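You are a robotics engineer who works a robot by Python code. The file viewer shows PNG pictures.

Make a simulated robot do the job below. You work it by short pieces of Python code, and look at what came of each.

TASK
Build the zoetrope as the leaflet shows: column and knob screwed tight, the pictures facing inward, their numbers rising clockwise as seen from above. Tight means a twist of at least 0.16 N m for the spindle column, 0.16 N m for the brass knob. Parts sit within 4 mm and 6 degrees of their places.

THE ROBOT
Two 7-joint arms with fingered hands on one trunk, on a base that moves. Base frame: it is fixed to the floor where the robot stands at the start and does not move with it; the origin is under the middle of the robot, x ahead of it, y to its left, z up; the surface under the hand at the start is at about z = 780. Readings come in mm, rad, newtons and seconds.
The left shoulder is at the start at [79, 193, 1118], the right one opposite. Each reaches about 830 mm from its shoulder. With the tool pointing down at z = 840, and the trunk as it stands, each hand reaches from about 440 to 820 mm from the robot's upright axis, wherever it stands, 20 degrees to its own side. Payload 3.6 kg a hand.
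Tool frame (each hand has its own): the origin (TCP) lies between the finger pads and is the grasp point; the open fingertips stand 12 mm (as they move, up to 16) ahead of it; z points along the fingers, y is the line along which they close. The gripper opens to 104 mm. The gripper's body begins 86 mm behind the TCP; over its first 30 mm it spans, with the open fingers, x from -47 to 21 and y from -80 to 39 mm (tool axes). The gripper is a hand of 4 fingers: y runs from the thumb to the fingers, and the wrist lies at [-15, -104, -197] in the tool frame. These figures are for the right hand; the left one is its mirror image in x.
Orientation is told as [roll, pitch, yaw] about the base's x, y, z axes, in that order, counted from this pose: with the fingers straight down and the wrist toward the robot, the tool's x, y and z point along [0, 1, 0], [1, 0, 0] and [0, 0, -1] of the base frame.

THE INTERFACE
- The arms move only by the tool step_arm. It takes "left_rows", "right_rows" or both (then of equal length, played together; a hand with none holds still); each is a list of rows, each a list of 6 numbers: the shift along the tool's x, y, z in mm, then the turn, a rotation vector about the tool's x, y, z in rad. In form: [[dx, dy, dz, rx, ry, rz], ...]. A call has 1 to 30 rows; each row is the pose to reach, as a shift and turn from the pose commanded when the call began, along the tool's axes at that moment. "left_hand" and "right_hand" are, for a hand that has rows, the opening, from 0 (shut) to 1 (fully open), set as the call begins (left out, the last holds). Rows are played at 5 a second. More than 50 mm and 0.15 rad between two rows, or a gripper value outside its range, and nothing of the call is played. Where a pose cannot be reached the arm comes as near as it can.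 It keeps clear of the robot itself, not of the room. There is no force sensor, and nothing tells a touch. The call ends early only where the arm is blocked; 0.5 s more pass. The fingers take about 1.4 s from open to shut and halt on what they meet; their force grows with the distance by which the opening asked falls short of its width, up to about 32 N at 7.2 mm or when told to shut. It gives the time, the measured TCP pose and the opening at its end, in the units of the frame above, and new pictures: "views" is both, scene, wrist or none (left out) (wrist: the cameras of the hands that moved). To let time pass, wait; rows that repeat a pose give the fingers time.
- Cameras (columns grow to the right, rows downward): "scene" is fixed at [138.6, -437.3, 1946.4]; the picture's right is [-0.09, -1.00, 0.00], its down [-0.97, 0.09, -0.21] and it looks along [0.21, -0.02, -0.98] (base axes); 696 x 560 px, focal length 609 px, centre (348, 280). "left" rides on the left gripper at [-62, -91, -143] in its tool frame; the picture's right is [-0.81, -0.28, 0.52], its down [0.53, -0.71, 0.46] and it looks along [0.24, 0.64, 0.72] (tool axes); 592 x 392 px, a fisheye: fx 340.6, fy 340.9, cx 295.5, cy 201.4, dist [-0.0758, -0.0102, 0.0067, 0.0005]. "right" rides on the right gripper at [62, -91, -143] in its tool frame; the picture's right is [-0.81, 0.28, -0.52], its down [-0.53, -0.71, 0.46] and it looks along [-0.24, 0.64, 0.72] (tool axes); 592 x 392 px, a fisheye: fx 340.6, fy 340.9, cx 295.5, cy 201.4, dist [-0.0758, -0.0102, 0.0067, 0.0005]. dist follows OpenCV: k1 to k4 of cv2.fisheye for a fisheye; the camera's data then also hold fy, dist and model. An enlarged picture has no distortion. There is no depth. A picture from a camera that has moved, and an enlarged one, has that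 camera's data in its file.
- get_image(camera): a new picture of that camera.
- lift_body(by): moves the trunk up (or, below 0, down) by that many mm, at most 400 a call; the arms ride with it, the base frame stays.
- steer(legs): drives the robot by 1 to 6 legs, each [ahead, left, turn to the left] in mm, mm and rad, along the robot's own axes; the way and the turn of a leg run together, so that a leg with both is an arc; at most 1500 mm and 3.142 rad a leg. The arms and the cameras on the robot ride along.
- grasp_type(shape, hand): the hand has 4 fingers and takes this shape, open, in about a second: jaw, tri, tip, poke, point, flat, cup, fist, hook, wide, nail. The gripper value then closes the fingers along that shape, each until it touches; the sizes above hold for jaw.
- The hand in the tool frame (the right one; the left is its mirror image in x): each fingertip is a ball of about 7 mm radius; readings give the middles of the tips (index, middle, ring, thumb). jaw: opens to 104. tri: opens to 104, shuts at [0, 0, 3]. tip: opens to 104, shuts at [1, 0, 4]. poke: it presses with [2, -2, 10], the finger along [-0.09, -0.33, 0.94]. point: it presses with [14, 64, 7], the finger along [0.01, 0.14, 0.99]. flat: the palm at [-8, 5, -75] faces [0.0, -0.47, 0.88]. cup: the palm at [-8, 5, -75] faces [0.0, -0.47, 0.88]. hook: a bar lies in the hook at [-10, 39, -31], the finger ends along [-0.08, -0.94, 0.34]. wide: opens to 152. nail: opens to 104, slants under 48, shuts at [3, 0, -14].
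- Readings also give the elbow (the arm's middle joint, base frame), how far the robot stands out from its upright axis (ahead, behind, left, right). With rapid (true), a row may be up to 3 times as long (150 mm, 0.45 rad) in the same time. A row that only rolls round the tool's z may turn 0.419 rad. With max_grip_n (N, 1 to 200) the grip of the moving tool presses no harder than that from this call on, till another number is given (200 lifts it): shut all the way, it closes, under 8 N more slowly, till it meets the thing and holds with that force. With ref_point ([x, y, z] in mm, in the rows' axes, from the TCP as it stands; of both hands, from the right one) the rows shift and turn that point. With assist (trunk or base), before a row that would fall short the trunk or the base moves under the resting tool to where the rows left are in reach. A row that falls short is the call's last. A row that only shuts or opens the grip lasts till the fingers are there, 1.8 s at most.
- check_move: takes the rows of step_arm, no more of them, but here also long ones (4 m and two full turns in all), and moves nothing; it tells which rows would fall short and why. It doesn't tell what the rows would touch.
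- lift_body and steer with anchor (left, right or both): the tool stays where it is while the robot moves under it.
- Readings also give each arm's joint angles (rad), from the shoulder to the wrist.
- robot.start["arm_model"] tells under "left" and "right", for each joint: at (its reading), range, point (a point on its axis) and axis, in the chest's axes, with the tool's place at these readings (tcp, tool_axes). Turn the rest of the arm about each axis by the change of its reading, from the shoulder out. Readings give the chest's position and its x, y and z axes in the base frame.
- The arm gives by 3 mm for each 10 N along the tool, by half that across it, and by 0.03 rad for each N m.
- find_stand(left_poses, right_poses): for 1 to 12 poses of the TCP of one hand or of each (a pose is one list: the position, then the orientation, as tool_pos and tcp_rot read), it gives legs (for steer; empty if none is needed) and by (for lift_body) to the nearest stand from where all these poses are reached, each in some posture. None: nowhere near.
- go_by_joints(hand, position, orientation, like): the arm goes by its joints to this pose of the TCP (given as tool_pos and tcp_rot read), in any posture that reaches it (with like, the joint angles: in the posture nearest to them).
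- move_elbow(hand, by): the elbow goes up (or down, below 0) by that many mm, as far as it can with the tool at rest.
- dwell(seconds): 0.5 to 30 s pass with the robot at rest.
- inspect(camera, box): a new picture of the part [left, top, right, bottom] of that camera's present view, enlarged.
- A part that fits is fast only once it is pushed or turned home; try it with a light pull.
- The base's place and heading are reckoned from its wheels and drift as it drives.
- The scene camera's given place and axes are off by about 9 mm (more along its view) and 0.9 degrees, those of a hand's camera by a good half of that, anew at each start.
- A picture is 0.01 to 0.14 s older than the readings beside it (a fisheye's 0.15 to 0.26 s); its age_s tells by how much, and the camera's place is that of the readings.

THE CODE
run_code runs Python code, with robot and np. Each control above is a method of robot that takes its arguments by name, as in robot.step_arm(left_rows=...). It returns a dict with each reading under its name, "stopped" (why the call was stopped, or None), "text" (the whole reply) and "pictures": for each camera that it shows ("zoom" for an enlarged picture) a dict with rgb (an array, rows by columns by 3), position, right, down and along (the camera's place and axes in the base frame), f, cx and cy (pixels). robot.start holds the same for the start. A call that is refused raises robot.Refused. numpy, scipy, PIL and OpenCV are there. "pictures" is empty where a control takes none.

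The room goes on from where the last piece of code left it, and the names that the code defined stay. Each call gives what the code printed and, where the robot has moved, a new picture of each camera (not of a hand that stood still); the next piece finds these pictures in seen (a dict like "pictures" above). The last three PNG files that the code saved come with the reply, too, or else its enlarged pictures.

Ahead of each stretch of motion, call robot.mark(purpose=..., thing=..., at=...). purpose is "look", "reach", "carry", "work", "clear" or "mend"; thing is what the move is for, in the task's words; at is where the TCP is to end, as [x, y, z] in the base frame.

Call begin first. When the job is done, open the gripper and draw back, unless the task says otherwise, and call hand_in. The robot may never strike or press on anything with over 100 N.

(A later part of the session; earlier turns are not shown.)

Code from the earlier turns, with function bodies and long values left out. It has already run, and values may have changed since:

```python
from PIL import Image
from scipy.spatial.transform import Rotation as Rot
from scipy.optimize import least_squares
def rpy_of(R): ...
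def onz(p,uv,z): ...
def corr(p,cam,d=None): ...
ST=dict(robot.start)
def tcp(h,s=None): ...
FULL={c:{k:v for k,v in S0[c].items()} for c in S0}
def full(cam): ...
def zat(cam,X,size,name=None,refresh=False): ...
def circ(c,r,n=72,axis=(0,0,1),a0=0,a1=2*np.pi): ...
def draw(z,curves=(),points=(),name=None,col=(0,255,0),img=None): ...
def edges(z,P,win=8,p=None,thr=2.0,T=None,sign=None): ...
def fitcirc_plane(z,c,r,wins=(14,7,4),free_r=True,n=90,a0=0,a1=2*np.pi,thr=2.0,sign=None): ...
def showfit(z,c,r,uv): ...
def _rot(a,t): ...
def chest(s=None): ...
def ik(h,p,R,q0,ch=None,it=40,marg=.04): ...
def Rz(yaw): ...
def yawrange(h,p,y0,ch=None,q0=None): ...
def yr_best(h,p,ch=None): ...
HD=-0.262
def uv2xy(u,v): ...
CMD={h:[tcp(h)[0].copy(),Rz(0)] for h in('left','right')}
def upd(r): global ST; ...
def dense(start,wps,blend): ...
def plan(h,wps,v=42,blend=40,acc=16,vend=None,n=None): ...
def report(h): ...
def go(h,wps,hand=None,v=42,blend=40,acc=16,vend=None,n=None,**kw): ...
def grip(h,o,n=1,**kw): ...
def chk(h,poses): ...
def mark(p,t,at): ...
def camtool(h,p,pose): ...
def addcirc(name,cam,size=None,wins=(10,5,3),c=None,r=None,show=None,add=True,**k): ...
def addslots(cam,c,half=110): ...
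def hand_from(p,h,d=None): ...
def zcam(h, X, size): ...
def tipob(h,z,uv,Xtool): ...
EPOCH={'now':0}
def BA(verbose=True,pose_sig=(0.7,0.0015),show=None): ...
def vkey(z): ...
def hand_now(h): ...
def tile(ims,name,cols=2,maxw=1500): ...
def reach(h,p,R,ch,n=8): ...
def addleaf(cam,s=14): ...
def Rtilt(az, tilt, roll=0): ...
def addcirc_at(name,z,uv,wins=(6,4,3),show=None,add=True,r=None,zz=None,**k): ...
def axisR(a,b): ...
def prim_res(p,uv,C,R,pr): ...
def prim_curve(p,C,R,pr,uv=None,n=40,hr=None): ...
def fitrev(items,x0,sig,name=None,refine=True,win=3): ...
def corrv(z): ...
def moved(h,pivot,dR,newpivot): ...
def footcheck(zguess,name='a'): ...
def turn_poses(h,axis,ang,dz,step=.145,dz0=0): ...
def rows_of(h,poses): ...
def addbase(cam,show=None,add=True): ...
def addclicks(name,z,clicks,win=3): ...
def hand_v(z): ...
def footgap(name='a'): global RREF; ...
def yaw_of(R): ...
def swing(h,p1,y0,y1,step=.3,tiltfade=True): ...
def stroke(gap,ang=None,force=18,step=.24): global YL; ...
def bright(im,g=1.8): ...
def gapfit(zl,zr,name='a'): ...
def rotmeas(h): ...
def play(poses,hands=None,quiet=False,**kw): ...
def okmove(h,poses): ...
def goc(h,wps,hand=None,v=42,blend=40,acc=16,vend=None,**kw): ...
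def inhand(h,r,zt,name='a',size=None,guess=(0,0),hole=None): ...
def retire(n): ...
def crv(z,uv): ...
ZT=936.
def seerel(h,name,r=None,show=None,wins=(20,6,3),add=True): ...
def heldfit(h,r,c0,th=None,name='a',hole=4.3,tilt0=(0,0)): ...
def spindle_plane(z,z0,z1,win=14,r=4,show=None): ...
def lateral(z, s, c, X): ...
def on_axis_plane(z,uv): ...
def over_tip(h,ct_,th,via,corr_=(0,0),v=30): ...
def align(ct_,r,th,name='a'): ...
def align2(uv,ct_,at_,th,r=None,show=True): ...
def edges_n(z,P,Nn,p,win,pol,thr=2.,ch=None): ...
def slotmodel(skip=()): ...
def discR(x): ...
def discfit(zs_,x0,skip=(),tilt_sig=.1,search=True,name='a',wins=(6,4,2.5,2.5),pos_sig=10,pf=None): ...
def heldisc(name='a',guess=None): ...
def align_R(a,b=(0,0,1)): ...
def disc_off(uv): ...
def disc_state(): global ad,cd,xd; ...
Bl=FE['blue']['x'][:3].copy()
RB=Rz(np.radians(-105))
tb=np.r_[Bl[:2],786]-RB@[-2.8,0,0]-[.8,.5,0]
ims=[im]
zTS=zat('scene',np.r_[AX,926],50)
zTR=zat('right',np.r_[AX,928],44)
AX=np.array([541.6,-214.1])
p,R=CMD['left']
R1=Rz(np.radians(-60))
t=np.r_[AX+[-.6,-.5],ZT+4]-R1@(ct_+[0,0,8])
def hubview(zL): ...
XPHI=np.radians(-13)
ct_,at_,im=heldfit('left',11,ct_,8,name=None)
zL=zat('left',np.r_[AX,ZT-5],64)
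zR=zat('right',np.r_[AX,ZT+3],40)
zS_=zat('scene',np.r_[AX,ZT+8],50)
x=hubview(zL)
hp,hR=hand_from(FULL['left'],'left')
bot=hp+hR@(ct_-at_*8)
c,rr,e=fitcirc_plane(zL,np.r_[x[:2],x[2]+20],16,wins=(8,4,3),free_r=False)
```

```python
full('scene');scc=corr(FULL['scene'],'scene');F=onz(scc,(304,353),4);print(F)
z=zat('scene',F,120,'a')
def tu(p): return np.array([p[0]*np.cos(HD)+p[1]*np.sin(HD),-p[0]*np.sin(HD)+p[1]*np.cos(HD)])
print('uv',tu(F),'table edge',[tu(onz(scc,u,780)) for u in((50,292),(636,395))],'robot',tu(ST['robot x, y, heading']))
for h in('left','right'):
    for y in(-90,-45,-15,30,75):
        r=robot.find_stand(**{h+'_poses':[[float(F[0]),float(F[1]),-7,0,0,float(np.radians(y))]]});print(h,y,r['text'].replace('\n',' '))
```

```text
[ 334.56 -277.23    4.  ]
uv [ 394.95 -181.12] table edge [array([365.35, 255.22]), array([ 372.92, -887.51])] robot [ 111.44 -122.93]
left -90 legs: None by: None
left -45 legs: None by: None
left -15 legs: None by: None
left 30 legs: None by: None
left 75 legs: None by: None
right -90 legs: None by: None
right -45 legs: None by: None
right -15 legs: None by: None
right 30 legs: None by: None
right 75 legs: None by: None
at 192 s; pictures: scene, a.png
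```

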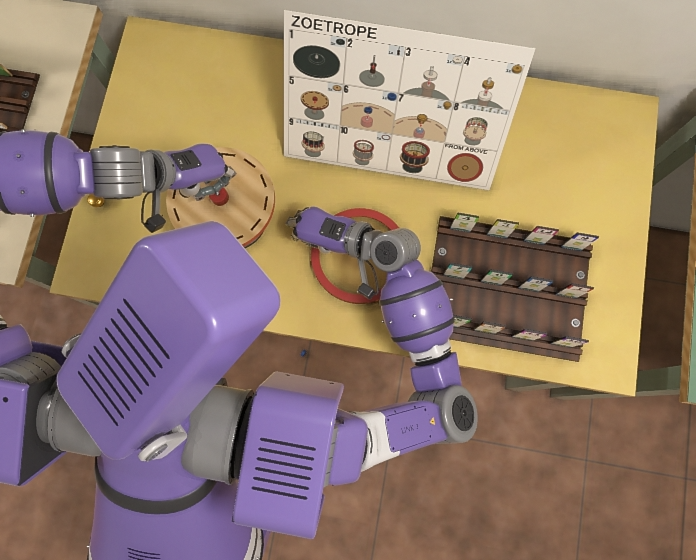

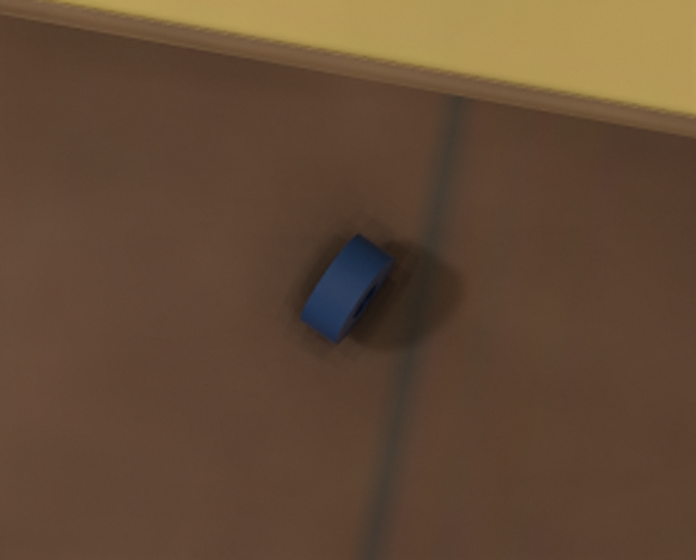

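```python
def fs(h,p,R):
    r=robot.find_stand(**{h+'_poses':[[float(v) for v in np.r_[p,rpy_of(R)]]]});return r['text'].replace('\n',' ')
for zz in(300,200,150,100,60,30,15):
    for tl_ in(0,-28,25):
        print(zz,tl_,fs('right',np.r_[F[:2],zz],Rtilt(HD,np.radians(tl_))))
```

```text
300 0 legs: [[-75.0, 75.0, 0.0]] by: -200.0
300 -28 legs: [] by: -200.0
300 25 legs: [[-150.0, 75.0, 0.0]] by: -300.0
200 0 legs: [[-75.0, 75.0, 0.0]] by: -300.0
200 -28 legs: [[-75.0, 0.0, 0.0]] by: -300.0
200 25 legs: [[-75.0, 150.0, 0.0]] by: -300.0
150 0 legs: [[-75.0, 150.0, 0.0]] by: -300.0
150 -28 legs: [[0.0, 75.0, 0.0]] by: -300.0
150 25 legs: [[-75.0, 150.0, 0.0]] by: -300.0
100 0 legs: [[0.0, 150.0, 0.0]] by: -300.0
100 -28 legs: [[0.0, 75.0, 0.0], [0.0, 0.0, 0.262]] by: -300.0
100 25 legs: [[-75.0, 150.0, 0.0]] by: -300.0
60 0 legs: [[0.0, 150.0, 0.0]] by: -300.0
60 -28 legs: [[0.0, 75.0, 0.0]] by: -300.0
60 25 legs: None by: None
30 0 legs: None by: None
30 -28 legs: [[0.0, 75.0, 0.0]] by: -300.0
30 25 legs: None by: None
15 0 legs: None by: None
15 -28 legs: [[0.0, 75.0, 0.0], [0.0, 0.0, 0.262]] by: -300.0
15 25 legs: None by: None
at 192 s; pictures: scene
```

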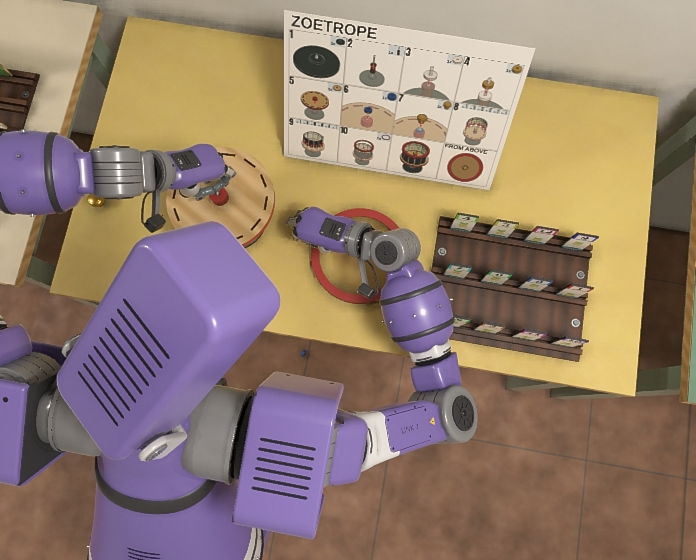

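```python
def base_pose(): return np.array(ST['robot x, y, heading'],float)
def rel(x,y,z):
    b=base_pose();return _rot((0,0,1),b[2])@np.array([x,y,z],float)+[b[0],b[1],0]
def resync(h,R=None):
    p=full(h);hp,hR=hand_from(p,h);a,b=tcp(h)
    CMD[h]=[(hp+a)/2,R if R is not None else Rot.from_matrix([hR,b]).mean().as_matrix()]
def drive(legs):
    b0=base_pose();r=upd(robot.steer(legs=legs));b1=base_pose()
    print([l for l in r['text'].split('\n') if l.startswith(('robot x','stands out')) or not l.startswith(('clock','left','right','trunk','chest'))])
    Z=_rot((0,0,1),b1[2]-b0[2])
    for h in CMD:
        Rn=Z@CMD[h][1];dy=Rot.from_matrix(tcp(h)[1]@Rn.T).as_rotvec()[2];resync(h,_rot((0,0,1),dy*.7)@Rn)
    return r
OLDAX=AX.copy()
mark('mend','blue spacer',np.r_[F[:2],15])
pl,Rl=CMD['left'];pr,Rr_=CMD['right']
L_=plan('left',[(pl+[0,0,60],Rl),(rel(440,200,1020),Rz(np.radians(-50)))],blend=25)
R_=plan('right',[(pr+[-10,-25,70],Rr_),(rel(430,-200,1010),Rz(np.radians(0)))],blend=35)
assert okmove('left',L_) and okmove('right',R_)
play({'left':L_,'right':R_});print(ST['stands out'],ST['left_elbow'],ST['right_elbow'])
r=drive([[-463,-102,1.571]]);print(tu(base_pose()),ST['right_elbow'],tu(ST['right_elbow']))
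EPOCH['now']=2
```

```text
left t 195.1 pos [ 555.8  -65.6 1019.9] rpy [ -0.2  -0.1 -50.3] meas-cmd [ 3.45  1.36 -0.1 ] mrad [-3.5  1.  -5.3] w 0.0
right t 195.1 pos [ 438.5 -449.4 1010.3] rpy [0.  0.2 0.1] meas-cmd [-1.74  1.66  0.3 ] mrad [-0.  4.  1.] w 0.1
[497.0, 275.0, 553.0, 532.0] [373.1, 279.5, 1161.5] [185.6, -644.6, 1037.8]
['robot x, y, heading: [-242.7, -434.4, 1.317]', 'stands out: [497.0, 274.0, 553.0, 532.0]', 'cut short: leg 1']
[-121.9  -482.44] [254.3, -322.8, 1038.7] [ 329.23 -245.92]
at 199 s; pictures: scene, right, left
```

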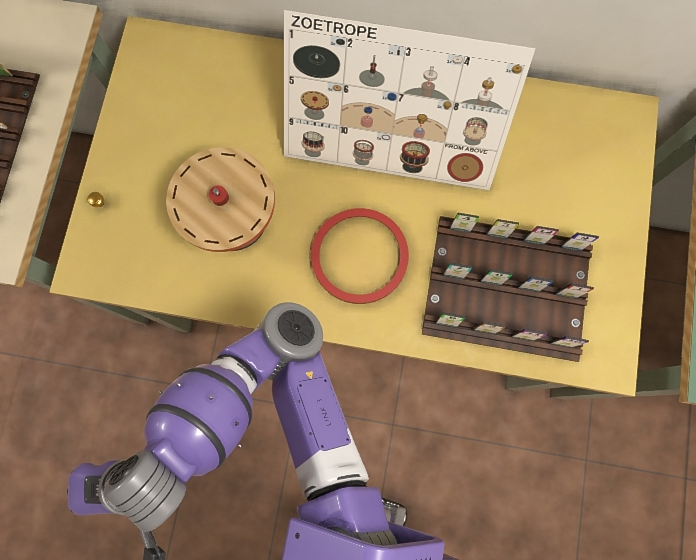

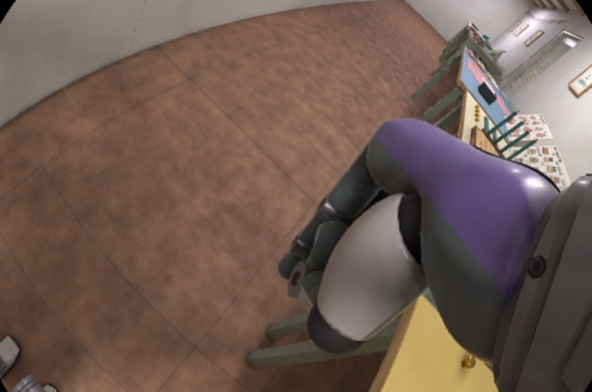

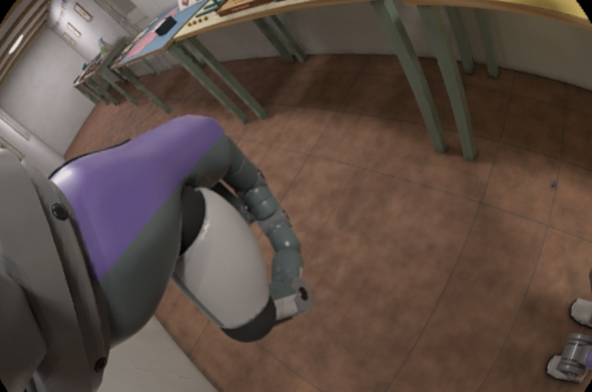

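```python
print(r['text'])
pr_=corr(full('right'),'right');pl_=corr(full('left'),'left')
for uv in((10,122),(130,52),(250,14),(340,0)): print('wall',tu(onz(pr_,uv,0)))
for uv in((155,320),(215,385)): print('wall L',tu(onz(pl_,uv,0)))
print('spacer',onz(pl_,(553,184),11),F)
print('legs',[tu(onz(pl_,u,0)) for u in((470,158),(440,152))])
z=zat('left',onz(pl_,(553,184),11),120,'a')
```

```text
clock: 199.4
left_tool_pos: [-322.1, 45.5, 1018.6]
left_tcp_rot: [-0.004, -0.001, 0.698]
left_width: 0.0
left_shape: nail
left_fingertips: [[-3.3, 2.9, -13.8], [7.3, -3.3, -57.3], [25.1, -5.1, -63.5], [-2.3, -7.1, -15.5]]
left_joint angles: [2.625, 1.302, -1.731, 2.241, 1.653, -1.126, 0.372]
left_elbow: [-663.6, -133.9, 1160.7]
right_tool_pos: [62.1, -67.6, 1011.1]
right_tcp_rot: [0.0, 0.003, 1.577]
right_width: 0.1
right_shape: poke
right_fingertips: [[1.0, 0.1, 3.3], [-8.9, -4.0, -46.7], [-24.8, -7.0, -56.3], [5.8, -2.7, -40.7]]
right_joint angles: [1.522, 1.042, -0.442, 2.389, 1.269, -1.761, 0.771]
right_elbow: [254.3, -322.8, 1038.7]
trunk travel left (down, up): [-344.0, 192.0]
robot x, y, heading: [-242.7, -434.4, 1.317]
stands out: [497.0, 274.0, 553.0, 532.0]
chest position: [-226.6, -371.6, 1121.2]
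chest axes: [[0.215, 0.8202, -0.5302], [-0.9673, 0.2536, 0.0001], [0.1345, 0.5128, 0.8479]]
cut short: leg 1
wall [-987.52   68.73]
wall [-1031.08   832.98]
wall [-1060.07  1946.44]
wall [-1096.28  3794.91]
wall L [-1029.28  1396.5 ]
wall L [-994.49  759.92]
spacer [ 339.53 -266.65   11.  ] [ 334.56 -277.23    4.  ]
legs [array([404.17, 224.37]), array([394.62, 365.4 ])]
at 199 s; pictures: a.png
```

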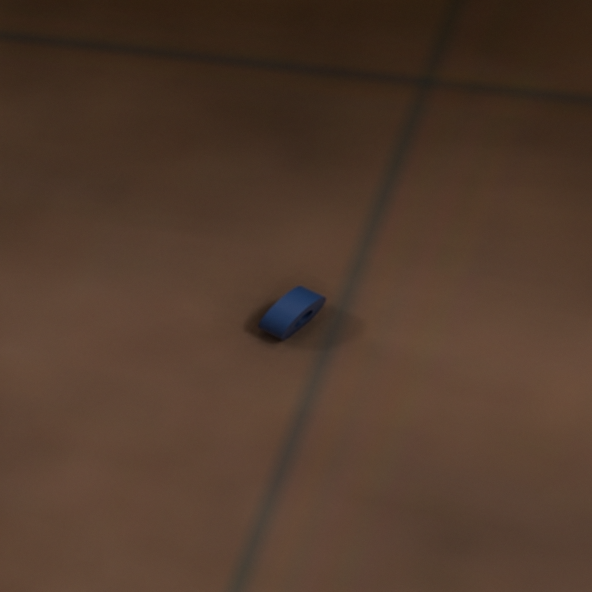

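```python
RF=Rz(np.radians(51))
goc('right',[(rel(440,-200,750),Rz(np.radians(70))),(rel(330,-215,480),RF)],blend=100,v=46,acc=18)
print(ST['stands out'],ST['right_elbow'],tu(ST['right_elbow']),ST['right_joint angles'])
assert ST['stands out'][3]<455
r=upd(robot.lift_body(by=-200));print(r['text'])
```

```text
right t 202.8 pos [  48.8 -170.3  479.6] rpy [-0.1  0.1 51.1] meas-cmd [ 0.53 -1.35 -0.4 ] mrad [-2.2  0.5  0.9] w 0.1
[496.0, 275.0, 553.0, 439.0] [119.8, -459.8, 847.9] [ 234.81 -413.08] [0.447, 0.637, -0.911, 1.609, -0.436, -0.993, 1.703]
clock: 205.8
left_tool_pos: [-324.2, 44.3, 819.8]
left_tcp_rot: [-0.004, -0.003, 0.698]
left_width: 0.0
left_shape: nail
left_fingertips: [[-3.3, 2.9, -13.8], [7.3, -3.3, -57.3], [25.1, -5.1, -63.5], [-2.3, -7.1, -15.5]]
left_joint angles: [1.939, 1.326, -0.698, 2.393, 1.611, -1.389, 0.445]
left_elbow: [-660.3, -96.0, 895.9]
right_tool_pos: [49.2, -170.1, 279.4]
right_tcp_rot: [-0.004, 0.008, 0.89]
right_width: 0.1
right_shape: poke
right_fingertips: [[1.0, 0.1, 3.3], [-8.9, -4.0, -46.7], [-24.8, -7.0, -56.3], [5.8, -2.7, -40.7]]
right_joint angles: [0.201, 0.201, -0.216, 1.684, -0.572, -0.695, 1.094]
right_elbow: [-7.3, -506.4, 632.9]
trunk travel left (down, up): [-144.0, 392.0]
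robot x, y, heading: [-242.8, -434.7, 1.317]
stands out: [496.0, 299.0, 562.0, 311.0]
chest position: [-216.9, -326.3, 921.7]
chest axes: [[0.1861, 0.7107, -0.6784], [-0.9674, 0.2534, 0.0001], [0.172, 0.6562, 0.7347]]
at 206 s; pictures: scene, right, left
```

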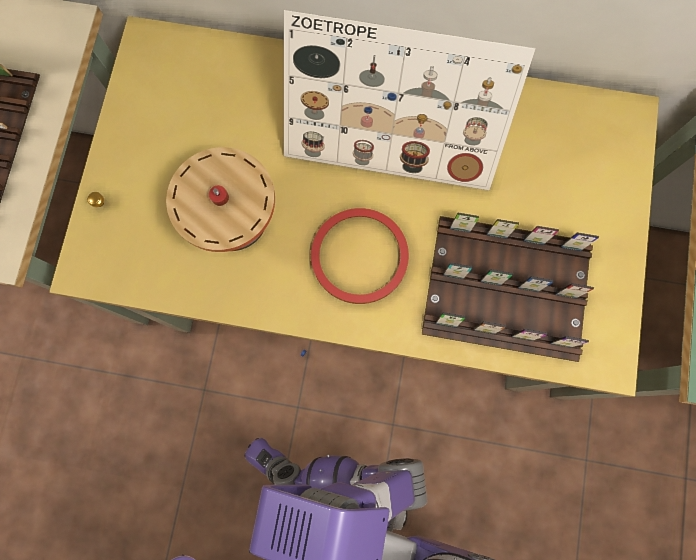

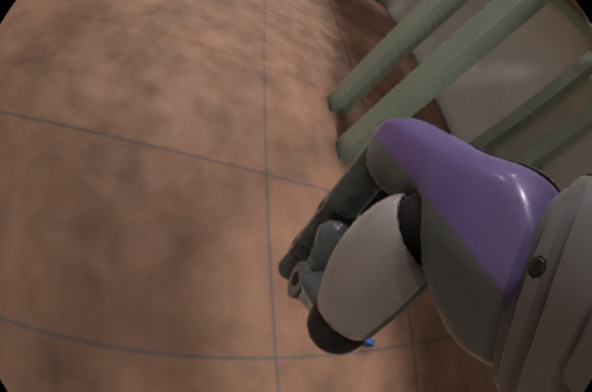

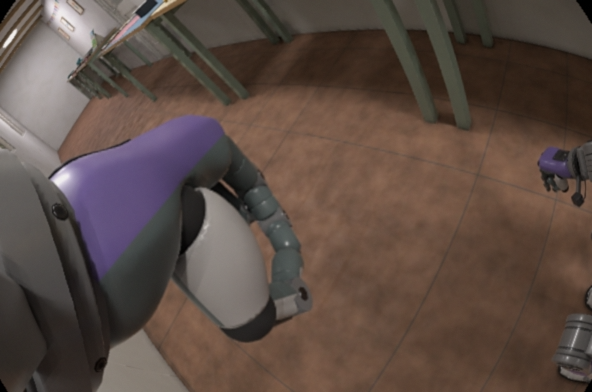

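```python
r=upd(robot.lift_body(by=-143));print([l for l in r['text'].split('\n') if not l.startswith(('left_f','right_f'))])
for h in CMD: resync(h)
pr_=corr(FULL['right'],'right');F2=np.array([338.,-268,11])
c,C=chest();sh=c+C@[20,-192.6,0];print('shoulder',sh,tu(sh),'spacer',tu(F2))
for du in(100,130,160):
    for dv in(-40,20,80):
        dxy=uv2xy(du,dv);q,ok,P=ik('right',np.r_[F2[:2],14],RF,ST['right_joint angles'],(c+np.r_[dxy,0],C),it=200);print(du,dv,ok,q,tu(P[3]).round(),P[3][2].round())
```

```text
['clock: 208.0', 'left_tool_pos: [-322.9, 45.8, 680.8]', 'left_tcp_rot: [-0.006, -0.003, 0.698]', 'left_width: 0.0', 'left_shape: nail', 'left_joint angles: [1.642, 1.311, -0.246, 2.51, 1.634, -1.48, 0.49]', 'left_elbow: [-657.3, -74.2, 734.2]', 'right_tool_pos: [49.0, -171.8, 136.2]', 'right_tcp_rot: [-0.002, 0.008, 0.89]', 'right_width: 0.1', 'right_shape: poke', 'right_joint angles: [0.208, 0.209, -0.227, 1.674, -0.675, -0.639, 1.211]', 'right_elbow: [1.5, -491.3, 507.0]', 'trunk travel left (down, up): [-1.0, 535.0]', 'robot x, y, heading: [-242.8, -434.7, 1.317]', 'stands out: [497.0, 290.0, 566.0, 312.0]', 'chest position: [-205.7, -290.0, 789.9]', 'chest axes: [[0.1709, 0.6524, -0.7383], [-0.9674, 0.2534, 0.0], [0.1871, 0.7142, 0.6744]]']
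shoulder [ -15.96 -325.76  775.13] [  68.96 -318.77] spacer [ 395.88 -171.31]
100 -40 False [ 0.9   0.29  0.58  0.19 -0.84  0.37  0.78] [ 272. -314.] 482.0
100 20 True [ 0.69  0.22  0.59  0.44 -0.94  0.37  0.96] [ 254. -317.] 474.0
100 80 True [ 0.6   0.2   0.73  0.43 -0.99  0.49  0.9 ] [ 251. -285.] 476.0
130 -40 True [ 0.74  0.18  0.47  0.53 -0.97  0.22  1.05] [ 267. -359.] 469.0
130 20 True [ 0.61  0.13  0.58  0.63 -1.05  0.3   1.06] [ 256. -341.] 470.0
130 80 True [ 0.54  0.1   0.73  0.62 -1.07  0.42  0.98] [ 248. -307.] 473.0
160 -40 True [ 0.69  0.1   0.47  0.66 -1.09  0.16  1.15] [ 274. -376.] 465.0
160 20 True [ 0.58  0.05  0.6   0.73 -1.15  0.26  1.12] [ 260. -353.] 468.0
160 80 True [ 0.51  0.    0.75  0.73 -1.14  0.39  1.01] [ 251. -318.] 473.0
at 208 s; pictures: scene, right, left
```

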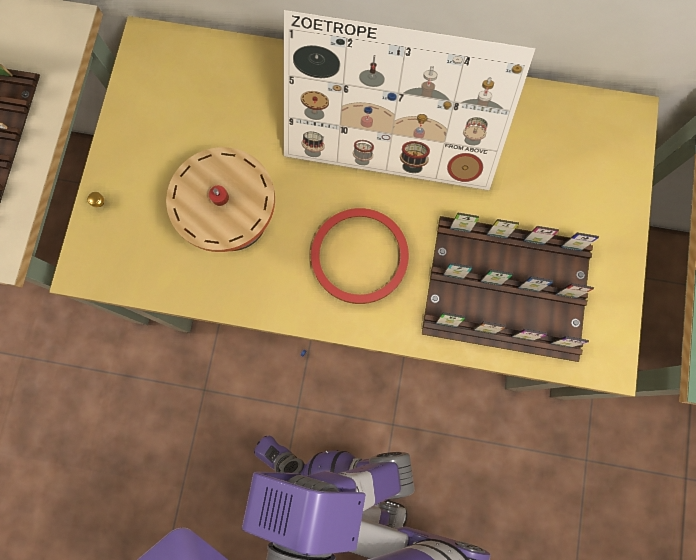

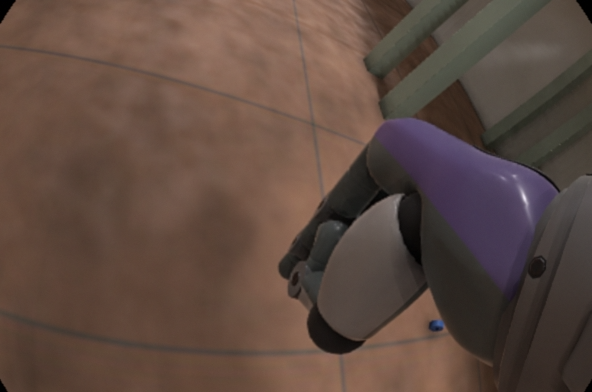

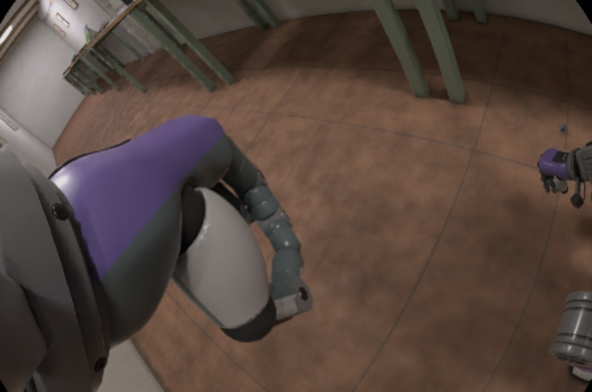

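```python
r=drive([[30,-130,0]]);print(tu(base_pose()))
upd(robot.grasp_type(shape='tip',hand='right'));print(ST['right_fingertips'])
ps=plan('right',[(np.r_[F2[:2],115],RF),(np.r_[F2[:2],60],RF)],v=30,acc=10,blend=30,vend=3)
print(okmove('right',ps+[(np.r_[F2[:2],13],RF)]))
if okmove('right',ps): play({'right':ps},{'right':.3})
print(ST['stands out'],ST['right_fingertips'],ST['right_joint angles'],tu(ST['right_elbow']))
```

```text
['robot x, y, heading: [-113.3, -435.0, 1.311]', 'stands out: [497.0, 290.0, 565.0, 339.0]']
[   3.24 -449.5 ]
[[0.0, 53.7, 4.9], [-8.9, -4.0, -46.7], [-24.8, -7.0, -56.3], [-0.5, -57.2, 1.2]]
True
right t 214.2 pos [ 337.7 -267.2   59.3] rpy [-0.1 -0.3 51.1] meas-cmd [-0.3  0.8 -0.7] mrad [ 4.  -4.6  0.9] w 27.4
[497.0, 290.0, 565.0, 449.0] [[0.7, 22.9, 3.6], [-8.9, -4.0, -46.7], [-25.0, -6.7, -55.0], [0.5, -23.0, 2.8]] [0.321, 0.304, 0.12, 1.072, -0.848, -0.005, 1.405] [ 292.86 -410.66]
at 214 s; pictures: scene, right, left
```

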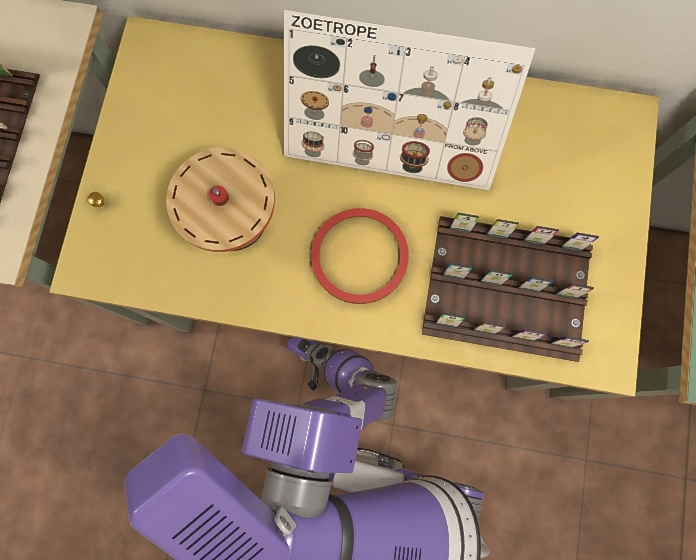

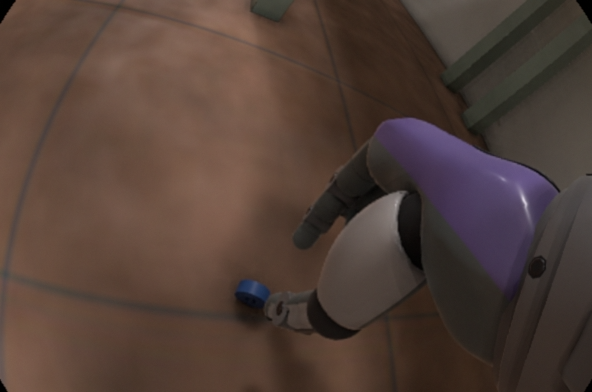

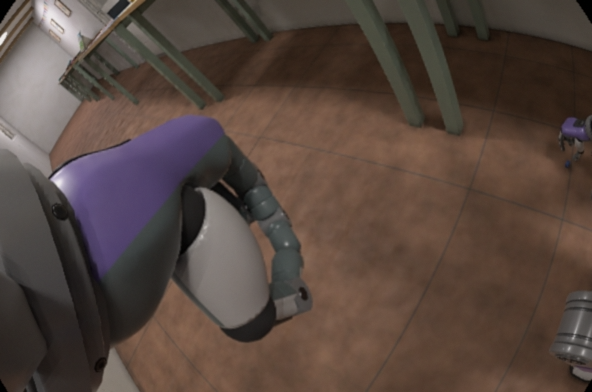

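```python
p=corr(full('right'),'right');X=onz(p,(252,293),11);print(X);zB_=zat('right',X,44)
Image.fromarray(bright(zB_['rgb'],2.2)).save('a.png')
```

```text
[ 334.47 -268.74   11.  ]
at 214 s; pictures: a.png
```

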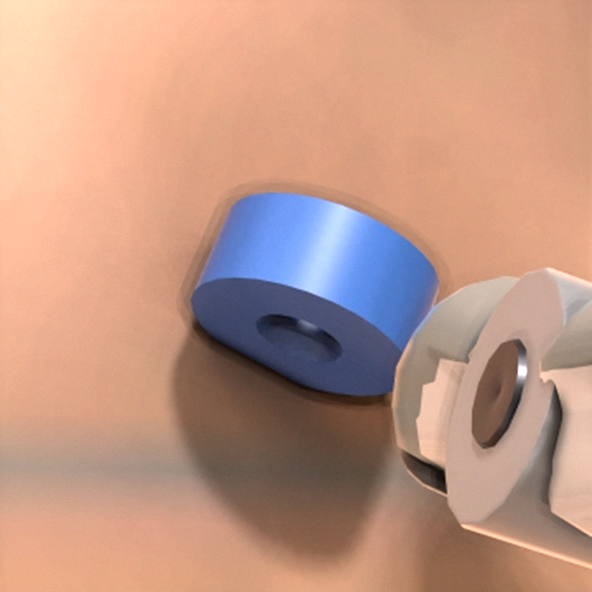

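```python
def standfit(z,outer,hole,far,x0):
    P=corr(z,z['cam'])
    def geo(x):
        a=np.array([np.cos(x[3])*np.cos(x[4]),np.sin(x[3])*np.cos(x[4]),np.sin(x[4])]);u=np.cross([0,0,1],a);u/=np.linalg.norm(u);return np.array([u,np.cross(a,u),a]).T
    pr=[('c',10.95,-4),('c',4.28,-4),('c',10.95,4)];pts=[np.array(q,float) for q in(outer,hole,far)];x=np.array(x0,float)
    for it in range(3):
        f=lambda x:np.concatenate([prim_res(P,e,x[:3],geo(x),p_) for e,p_ in zip(pts,pr) if len(e)]+[[x[4]/.01]])
        x=least_squares(f,x,loss='soft_l1',x_scale=[1,1,1,.05,.05]).x
        if it<2: pts=[edges(z,prim_curve(P,x[:3],geo(x),p_,c),3,p=P,thr=.6)[0] for p_,c in zip(pr,(outer,hole,far))]
    im=draw(z,[prim_curve(P,x[:3],geo(x),p_) for p_ in pr],img=bright(z['rgb'],2));Image.fromarray(im).save('a.png');return x
x=standfit(zB_,[(192,298),(205,283),(240,277),(290,286),(350,311),(395,345)],[(258,327),(275,314),(310,322),(338,343),(335,360),(305,358),(270,342)],[(240,198),(275,192),(330,200),(390,227),(430,262)],np.r_[X,.9,0])
hp,hR=hand_from(FULL['right'],'right');print(x[:3],np.degrees(x[3:]),hp,hR.T@(x[:3]-hp));SP=x
```

```text
[ 327.55 -272.13   25.  ] [51.93  1.77] [ 337.2  -267.39   61.75] [ 4.48 -9.88 36.72]
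at 214 s; pictures: a.png
```

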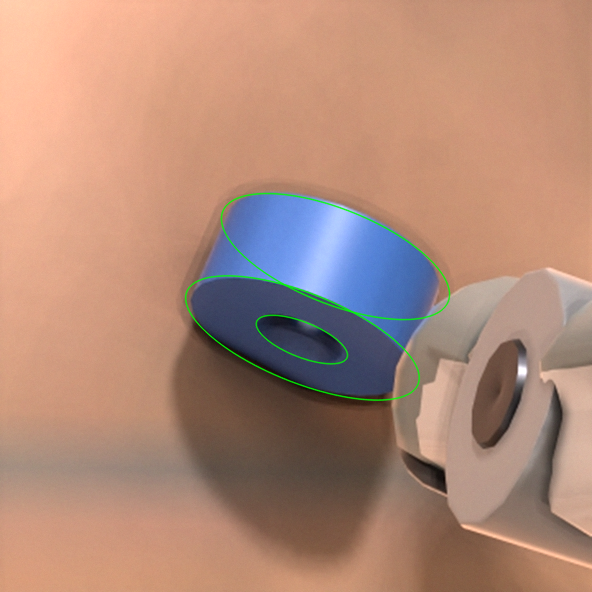

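```python
def standfit(z,outer,hole,far,x0,name='a'):
    P=corr(z,z['cam'])
    def geo(x):
        a=np.array([np.cos(x[3])*np.cos(x[4]),np.sin(x[3])*np.cos(x[4]),np.sin(x[4])]);u=np.cross([0,0,1],a);u/=np.linalg.norm(u);return np.array([u,np.cross(a,u),a]).T
    pr=[('c',10.95,-4),('c',4.28,-4),('c',10.95,4)];pts=[np.array(q,float) for q in(outer,hole,far)];x=np.array(x0,float)
    for it in range(3):
        f=lambda x:np.concatenate([prim_res(P,e,x[:3],geo(x),p_) for e,p_ in zip(pts,pr) if len(e)])
        x=least_squares(f,x,loss='soft_l1',x_scale=[1,1,1,.05,.05]).x
        if it<2: pts=[edges(z,prim_curve(P,x[:3],geo(x),p_,c),3,p=P,thr=.6)[0] for p_,c in zip(pr,(outer,hole,far))]
    im=draw(z,[prim_curve(P,x[:3],geo(x),p_) for p_ in pr],img=bright(z['rgb'],2));Image.fromarray(im).save(name+'.png');return x
x=standfit(zB_,[(192,298),(205,283),(240,277),(290,286),(350,311),(395,345)],[(258,327),(275,314),(310,322),(338,343),(335,360),(305,358),(270,342)],[(240,198),(275,192),(330,200),(390,227),(430,262)],np.r_[X,.9,-.2])
print(x[:3],np.degrees(x[3:]),hp,hR.T@(x[:3]-hp));SP=x
```

```text
[ 327.62 -272.11   24.92] [51.88  1.92] [ 337.2  -267.39   61.75] [ 4.45 -9.82 36.81]
at 214 s; pictures: a.png
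```

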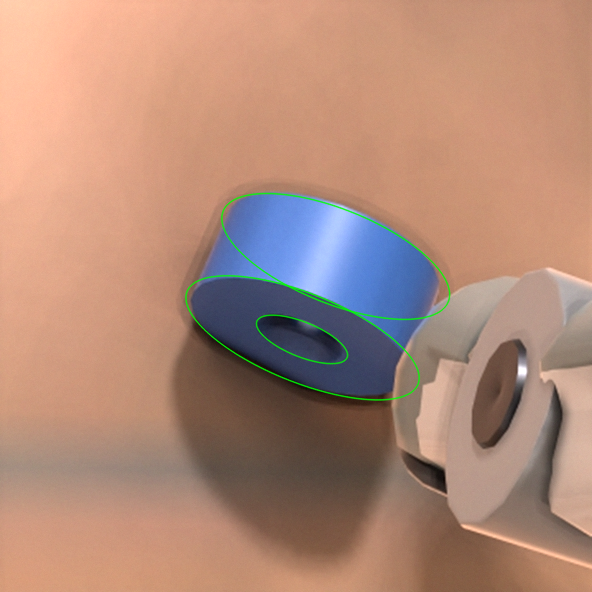

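```python
def standfit(z,outer,hole,far,x0,name='a',zprior=None):
    P=corr(z,z['cam'])
    def geo(x):
        a=np.array([np.cos(x[3])*np.cos(x[4]),np.sin(x[3])*np.cos(x[4]),np.sin(x[4])]);u=np.cross([0,0,1],a);u/=np.linalg.norm(u);return np.array([u,np.cross(a,u),a]).T
    pr=lambda x:[('c',10.95,-x[5]/2),('c',4.28,-x[5]/2),('c',10.95,x[5]/2)];pts=[np.array(q,float) for q in(outer,hole,far)];x=np.array(x0,float)
    for it in range(3):
        f=lambda x:np.concatenate([prim_res(P,e,x[:3],geo(x),p_) for e,p_ in zip(pts,pr(x)) if len(e)])
        x=least_squares(f,x,loss='soft_l1',x_scale=[1,1,1,.05,.05,1]).x
        if it<2: pts=[edges(z,prim_curve(P,x[:3],geo(x),p_,c),3,p=P,thr=.6)[0] for p_,c in zip(pr(x),(outer,hole,far))]
    im=draw(z,[prim_curve(P,x[:3],geo(x),p_) for p_ in pr(x)],img=bright(z['rgb'],2));Image.fromarray(im).save(name+'.png');return x
x=standfit(zB_,[(192,298),(205,283),(240,277),(290,286),(350,311),(395,345)],[(258,327),(275,314),(310,322),(338,343),(335,360),(305,358),(270,342)],[(240,198),(275,192),(330,200),(390,227),(430,262)],np.r_[X,.9,0,9])
print(x[:3],np.degrees(x[3:5]),x[5],hp,hR.T@(x[:3]-hp));SP=x
```

```text
[ 334.99 -269.74   10.55] [51.94 -0.12] 9.008991999448186 [ 337.2  -267.39   61.75] [ 0.21 -3.39 51.2 ]
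at 214 s; pictures: a.png
```

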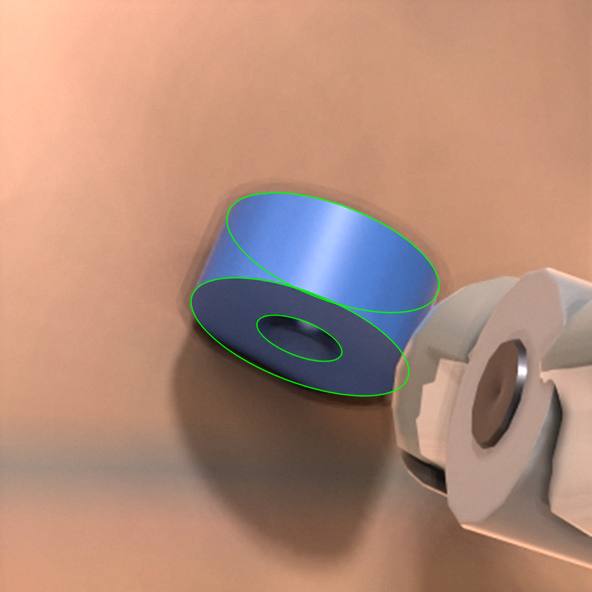

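```python
p,R=CMD['right'];t=p+R@[-.6,-3.4,46.5]
goc('right',[(p+R@[-.6,-3.4,20],R),(t,R)],hand=.24,v=12,acc=6,blend=12,vend=2);print(ST['right_fingertips'])
p_=corr(full('right'),'right');zB_=zat('right',SP[:3],50);hp,hR=hand_from(FULL['right'],'right')
a=np.array([np.cos(SP[3]),np.sin(SP[3]),0]);T=hp+np.array(ST['right_fingertips'])@hR.T
draw(zB_,[circ(SP[:3]-a*4.5,11,axis=a),circ(SP[:3]+a*4.5,11,axis=a),circ(SP[:3]-a*4.5,4.3,axis=a)],img=bright(zB_['rgb'],2),name='a');print(hR.T@(SP[:3]-hp))
full('left');zat('left',SP[:3]+[0,0,15],110,'b')
```

```text
right t 215.7 pos [ 337.1 -269.7   13.3] rpy [-0.1 -0.4 51.1] meas-cmd [ 0.77  1.32 -0.2 ] mrad [ 4.8 -5.2  0.9] w 25.1
[[-0.6, 19.2, 4.1], [-8.8, -4.2, -47.5], [-25.0, -6.7, -55.0], [0.5, -19.6, 2.6]]
[ 0.74 -0.43  4.42]
at 216 s; pictures: scene, right, a.png, b.png
```

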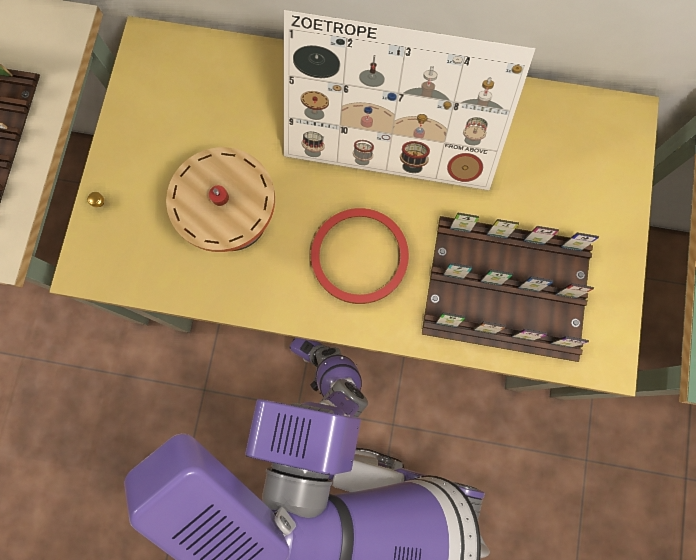

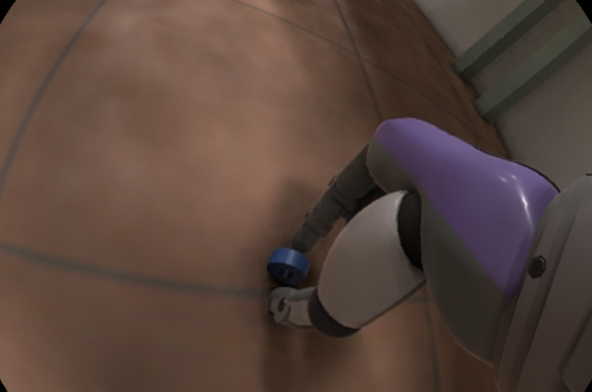

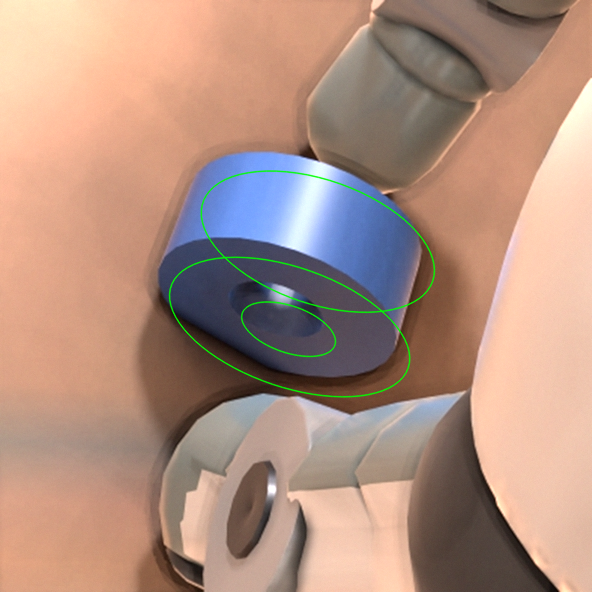

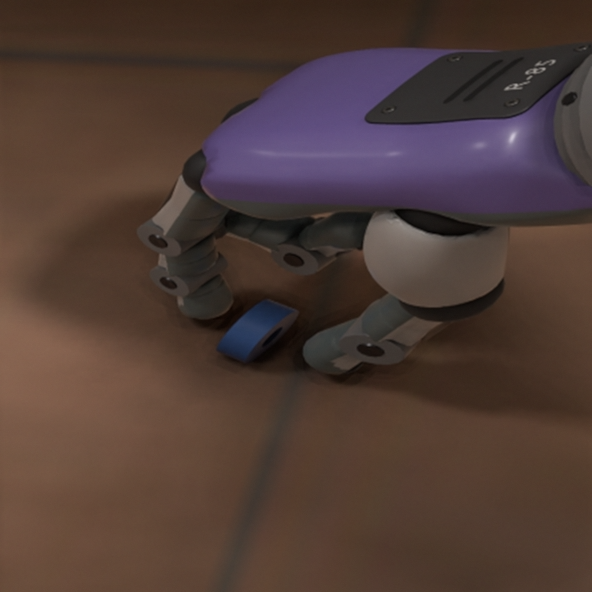

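```python
x=standfit(zB_,[(160,275),(175,250),(215,238),(270,243),(330,270),(380,308),(398,338),(380,368),(330,377)],[(232,300),(250,283),(285,284),(315,303),(320,323),(295,337),(250,325)],[(205,168),(240,153),(290,155),(350,177),(405,215)],SP)
c=hR.T@(x[:3]-hp);print(x[:3],np.degrees(x[3:5]),x[5],c)
p,R=CMD['right'];d=c-[.8,0,3.7];d[2]=np.clip(d[2],-1,1)
play({'right':[(p+R@d,R)]*2})
play({'right':[tuple(CMD['right'])]*5},{'right':0},max_grip_n=12);print(ST['right_fingertips'])
p,R=CMD['right'];play({'right':[(p+[0,0,k],R) for k in(4,12,22,32)]});print(ST['right_fingertips'])
full('right');full('left');hp,hR=hand_from(FULL['right'],'right')
tile([bright(zat('right',hp,50)['rgb'],2),bright(zat('left',hp,80)['rgb'],2)],'b')
```

```text
[ 334.58 -267.75   10.2 ] [51.93  0.1 ] 9.009139146288053 [2.31 0.85 4.79]
right t 216.4 pos [ 336.7 -268.5   11.6] rpy [-0.1 -0.4 51.1] meas-cmd [ 1.01  0.9  -0.9 ] mrad [ 4.8 -5.2  0.9] w 25.8
right t 217.9 pos [ 337.7 -266.9   12.9] rpy [ 0.1 -0.2 50.9] meas-cmd [2.01 2.5  0.4 ] mrad [ 3.7 -1.7 -2.1] w 3.0
[[0.4, 7.3, 3.3], [-8.9, -4.1, -49.4], [-25.4, -7.4, -56.8], [-0.6, -9.9, 2.7]]
right t 219.2 pos [ 337.8 -268.4   44.4] rpy [-0.1 -0.2 50.9] meas-cmd [ 2.11  1.   -0.1 ] mrad [ 1.7 -2.7 -2.1] w 1.5
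[[0.8, 6.2, 4.3], [-9.1, -3.2, -58.0], [-24.7, -4.1, -65.7], [-0.5, -10.2, 2.9]]
at 219 s; pictures: scene, right, a.png, b.png
```

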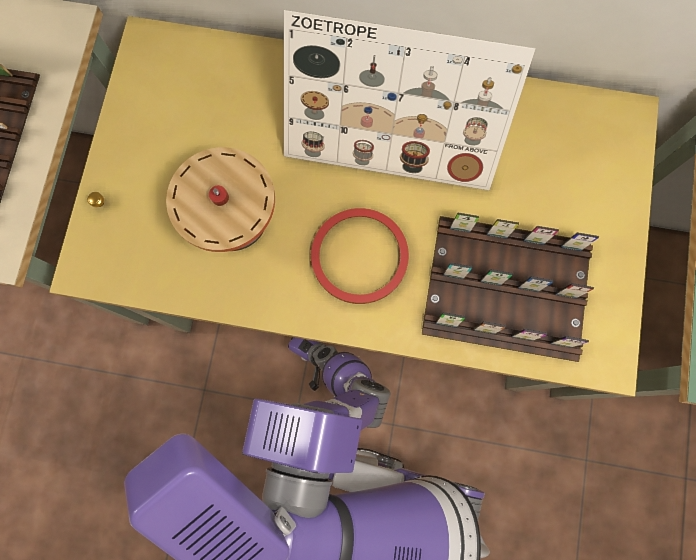

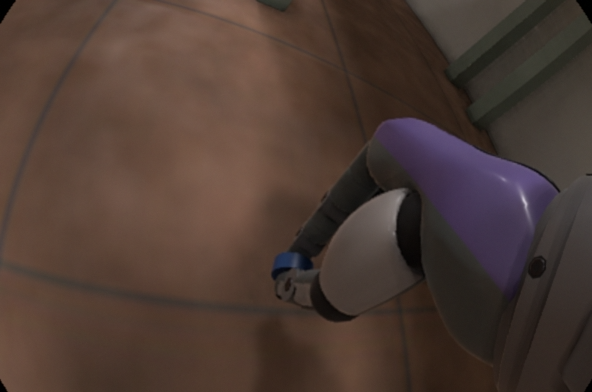

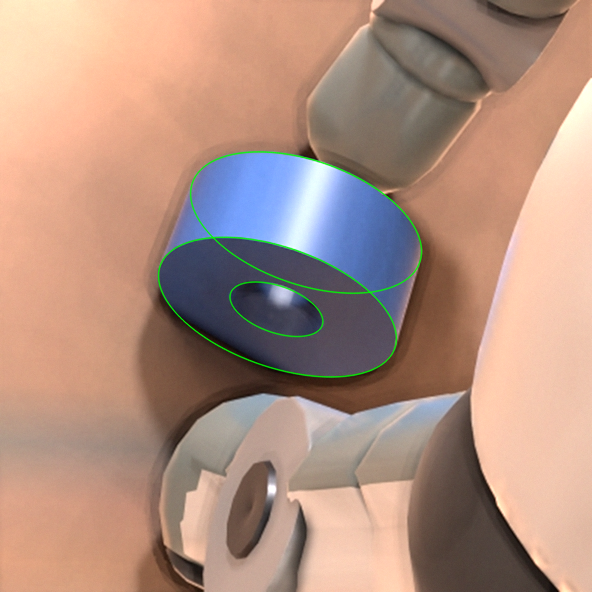

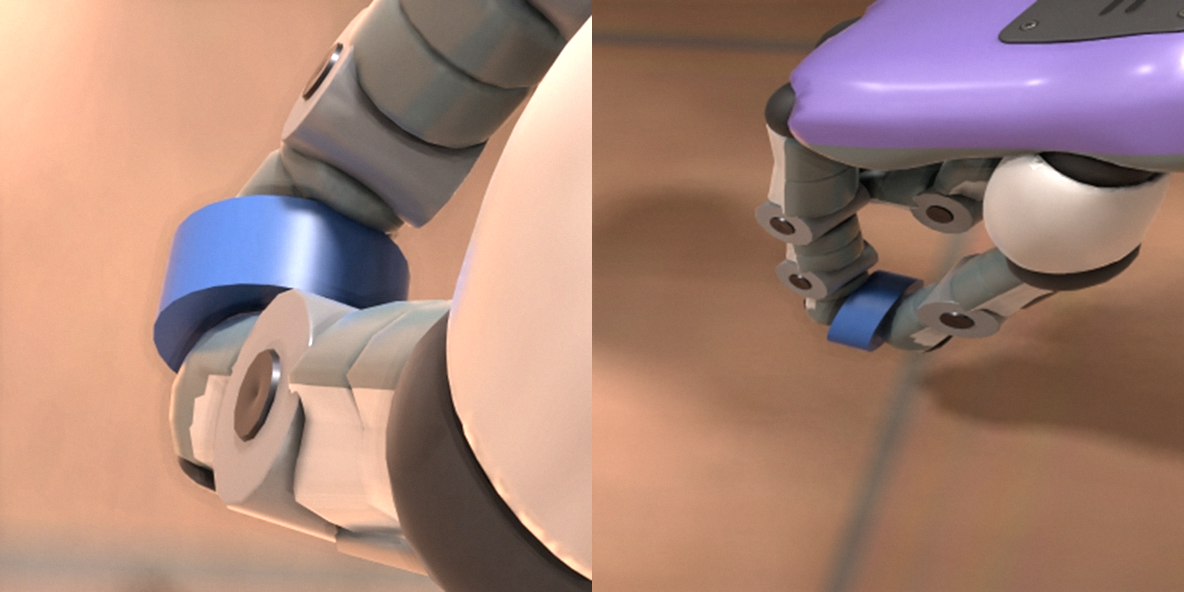

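```python
p,R=CMD['right']
goc('right',[(p+[0,0,50],R),(rel(330,-230,140),R)],v=30,acc=10,blend=30);print(ST['right_fingertips'])
def snap(h,size=50,g=1.5):
    full(h);hp,hR=hand_from(FULL[h],h);return bright(zat(h,hp,size)['rgb'],g)
i1=snap('right',g=2)
r=drive([[0,120,0]])
r=upd(robot.lift_body(by=338));print([l for l in r['text'].split('\n') if not l.startswith(('left_f',))])
for h in CMD: resync(h)
tile([i1,snap('right',g=1.7)],'a')
```

```text
right t 221.8 pos [ 195.  -173.6  137.7] rpy [-0.1 -0.2 50.9] meas-cmd [ 0.95  1.56 -2.3 ] mrad [ 1.7 -2.7 -2.1] w 1.4
[[0.8, 6.2, 4.3], [-9.1, -3.2, -58.0], [-25.1, -3.5, -66.0], [1.2, -7.5, 2.3]]
['robot x, y, heading: [-231.6, -405.4, 1.308]', 'stands out: [497.0, 290.0, 566.0, 362.0]']
['clock: 228.1', 'left_tool_pos: [-308.1, 72.8, 1018.1]', 'left_tcp_rot: [-0.008, -0.005, 0.696]', 'left_width: 0.0', 'left_shape: nail', 'left_joint angles: [1.552, 1.058, -0.445, 2.234, 1.466, -1.609, 0.363]', 'left_elbow: [-615.2, -66.4, 1041.1]', 'right_tool_pos: [77.8, -142.3, 474.9]', 'right_tcp_rot: [-0.002, -0.005, 0.891]', 'right_width: 2.1', 'right_shape: tip', 'right_fingertips: [[0.6, 5.8, 4.1], [-9.1, -3.2, -58.0], [-25.1, -3.5, -66.0], [1.1, -8.4, 2.3]]', 'right_joint angles: [0.134, 0.028, 0.003, 1.595, -0.417, -0.607, 0.714]', 'right_elbow: [-41.5, -481.5, 814.0]', 'trunk travel left (down, up): [-340.0, 196.0]', 'robot x, y, heading: [-231.6, -405.4, 1.308]', 'stands out: [497.0, 276.0, 536.0, 287.0]', 'chest position: [-214.1, -344.9, 1118.8]', 'chest axes: [[0.2161, 0.818, -0.533], [-0.9668, 0.2554, 0.0], [0.1361, 0.5153, 0.8461]]']
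at 228 s; pictures: scene, right, left, a.png
```

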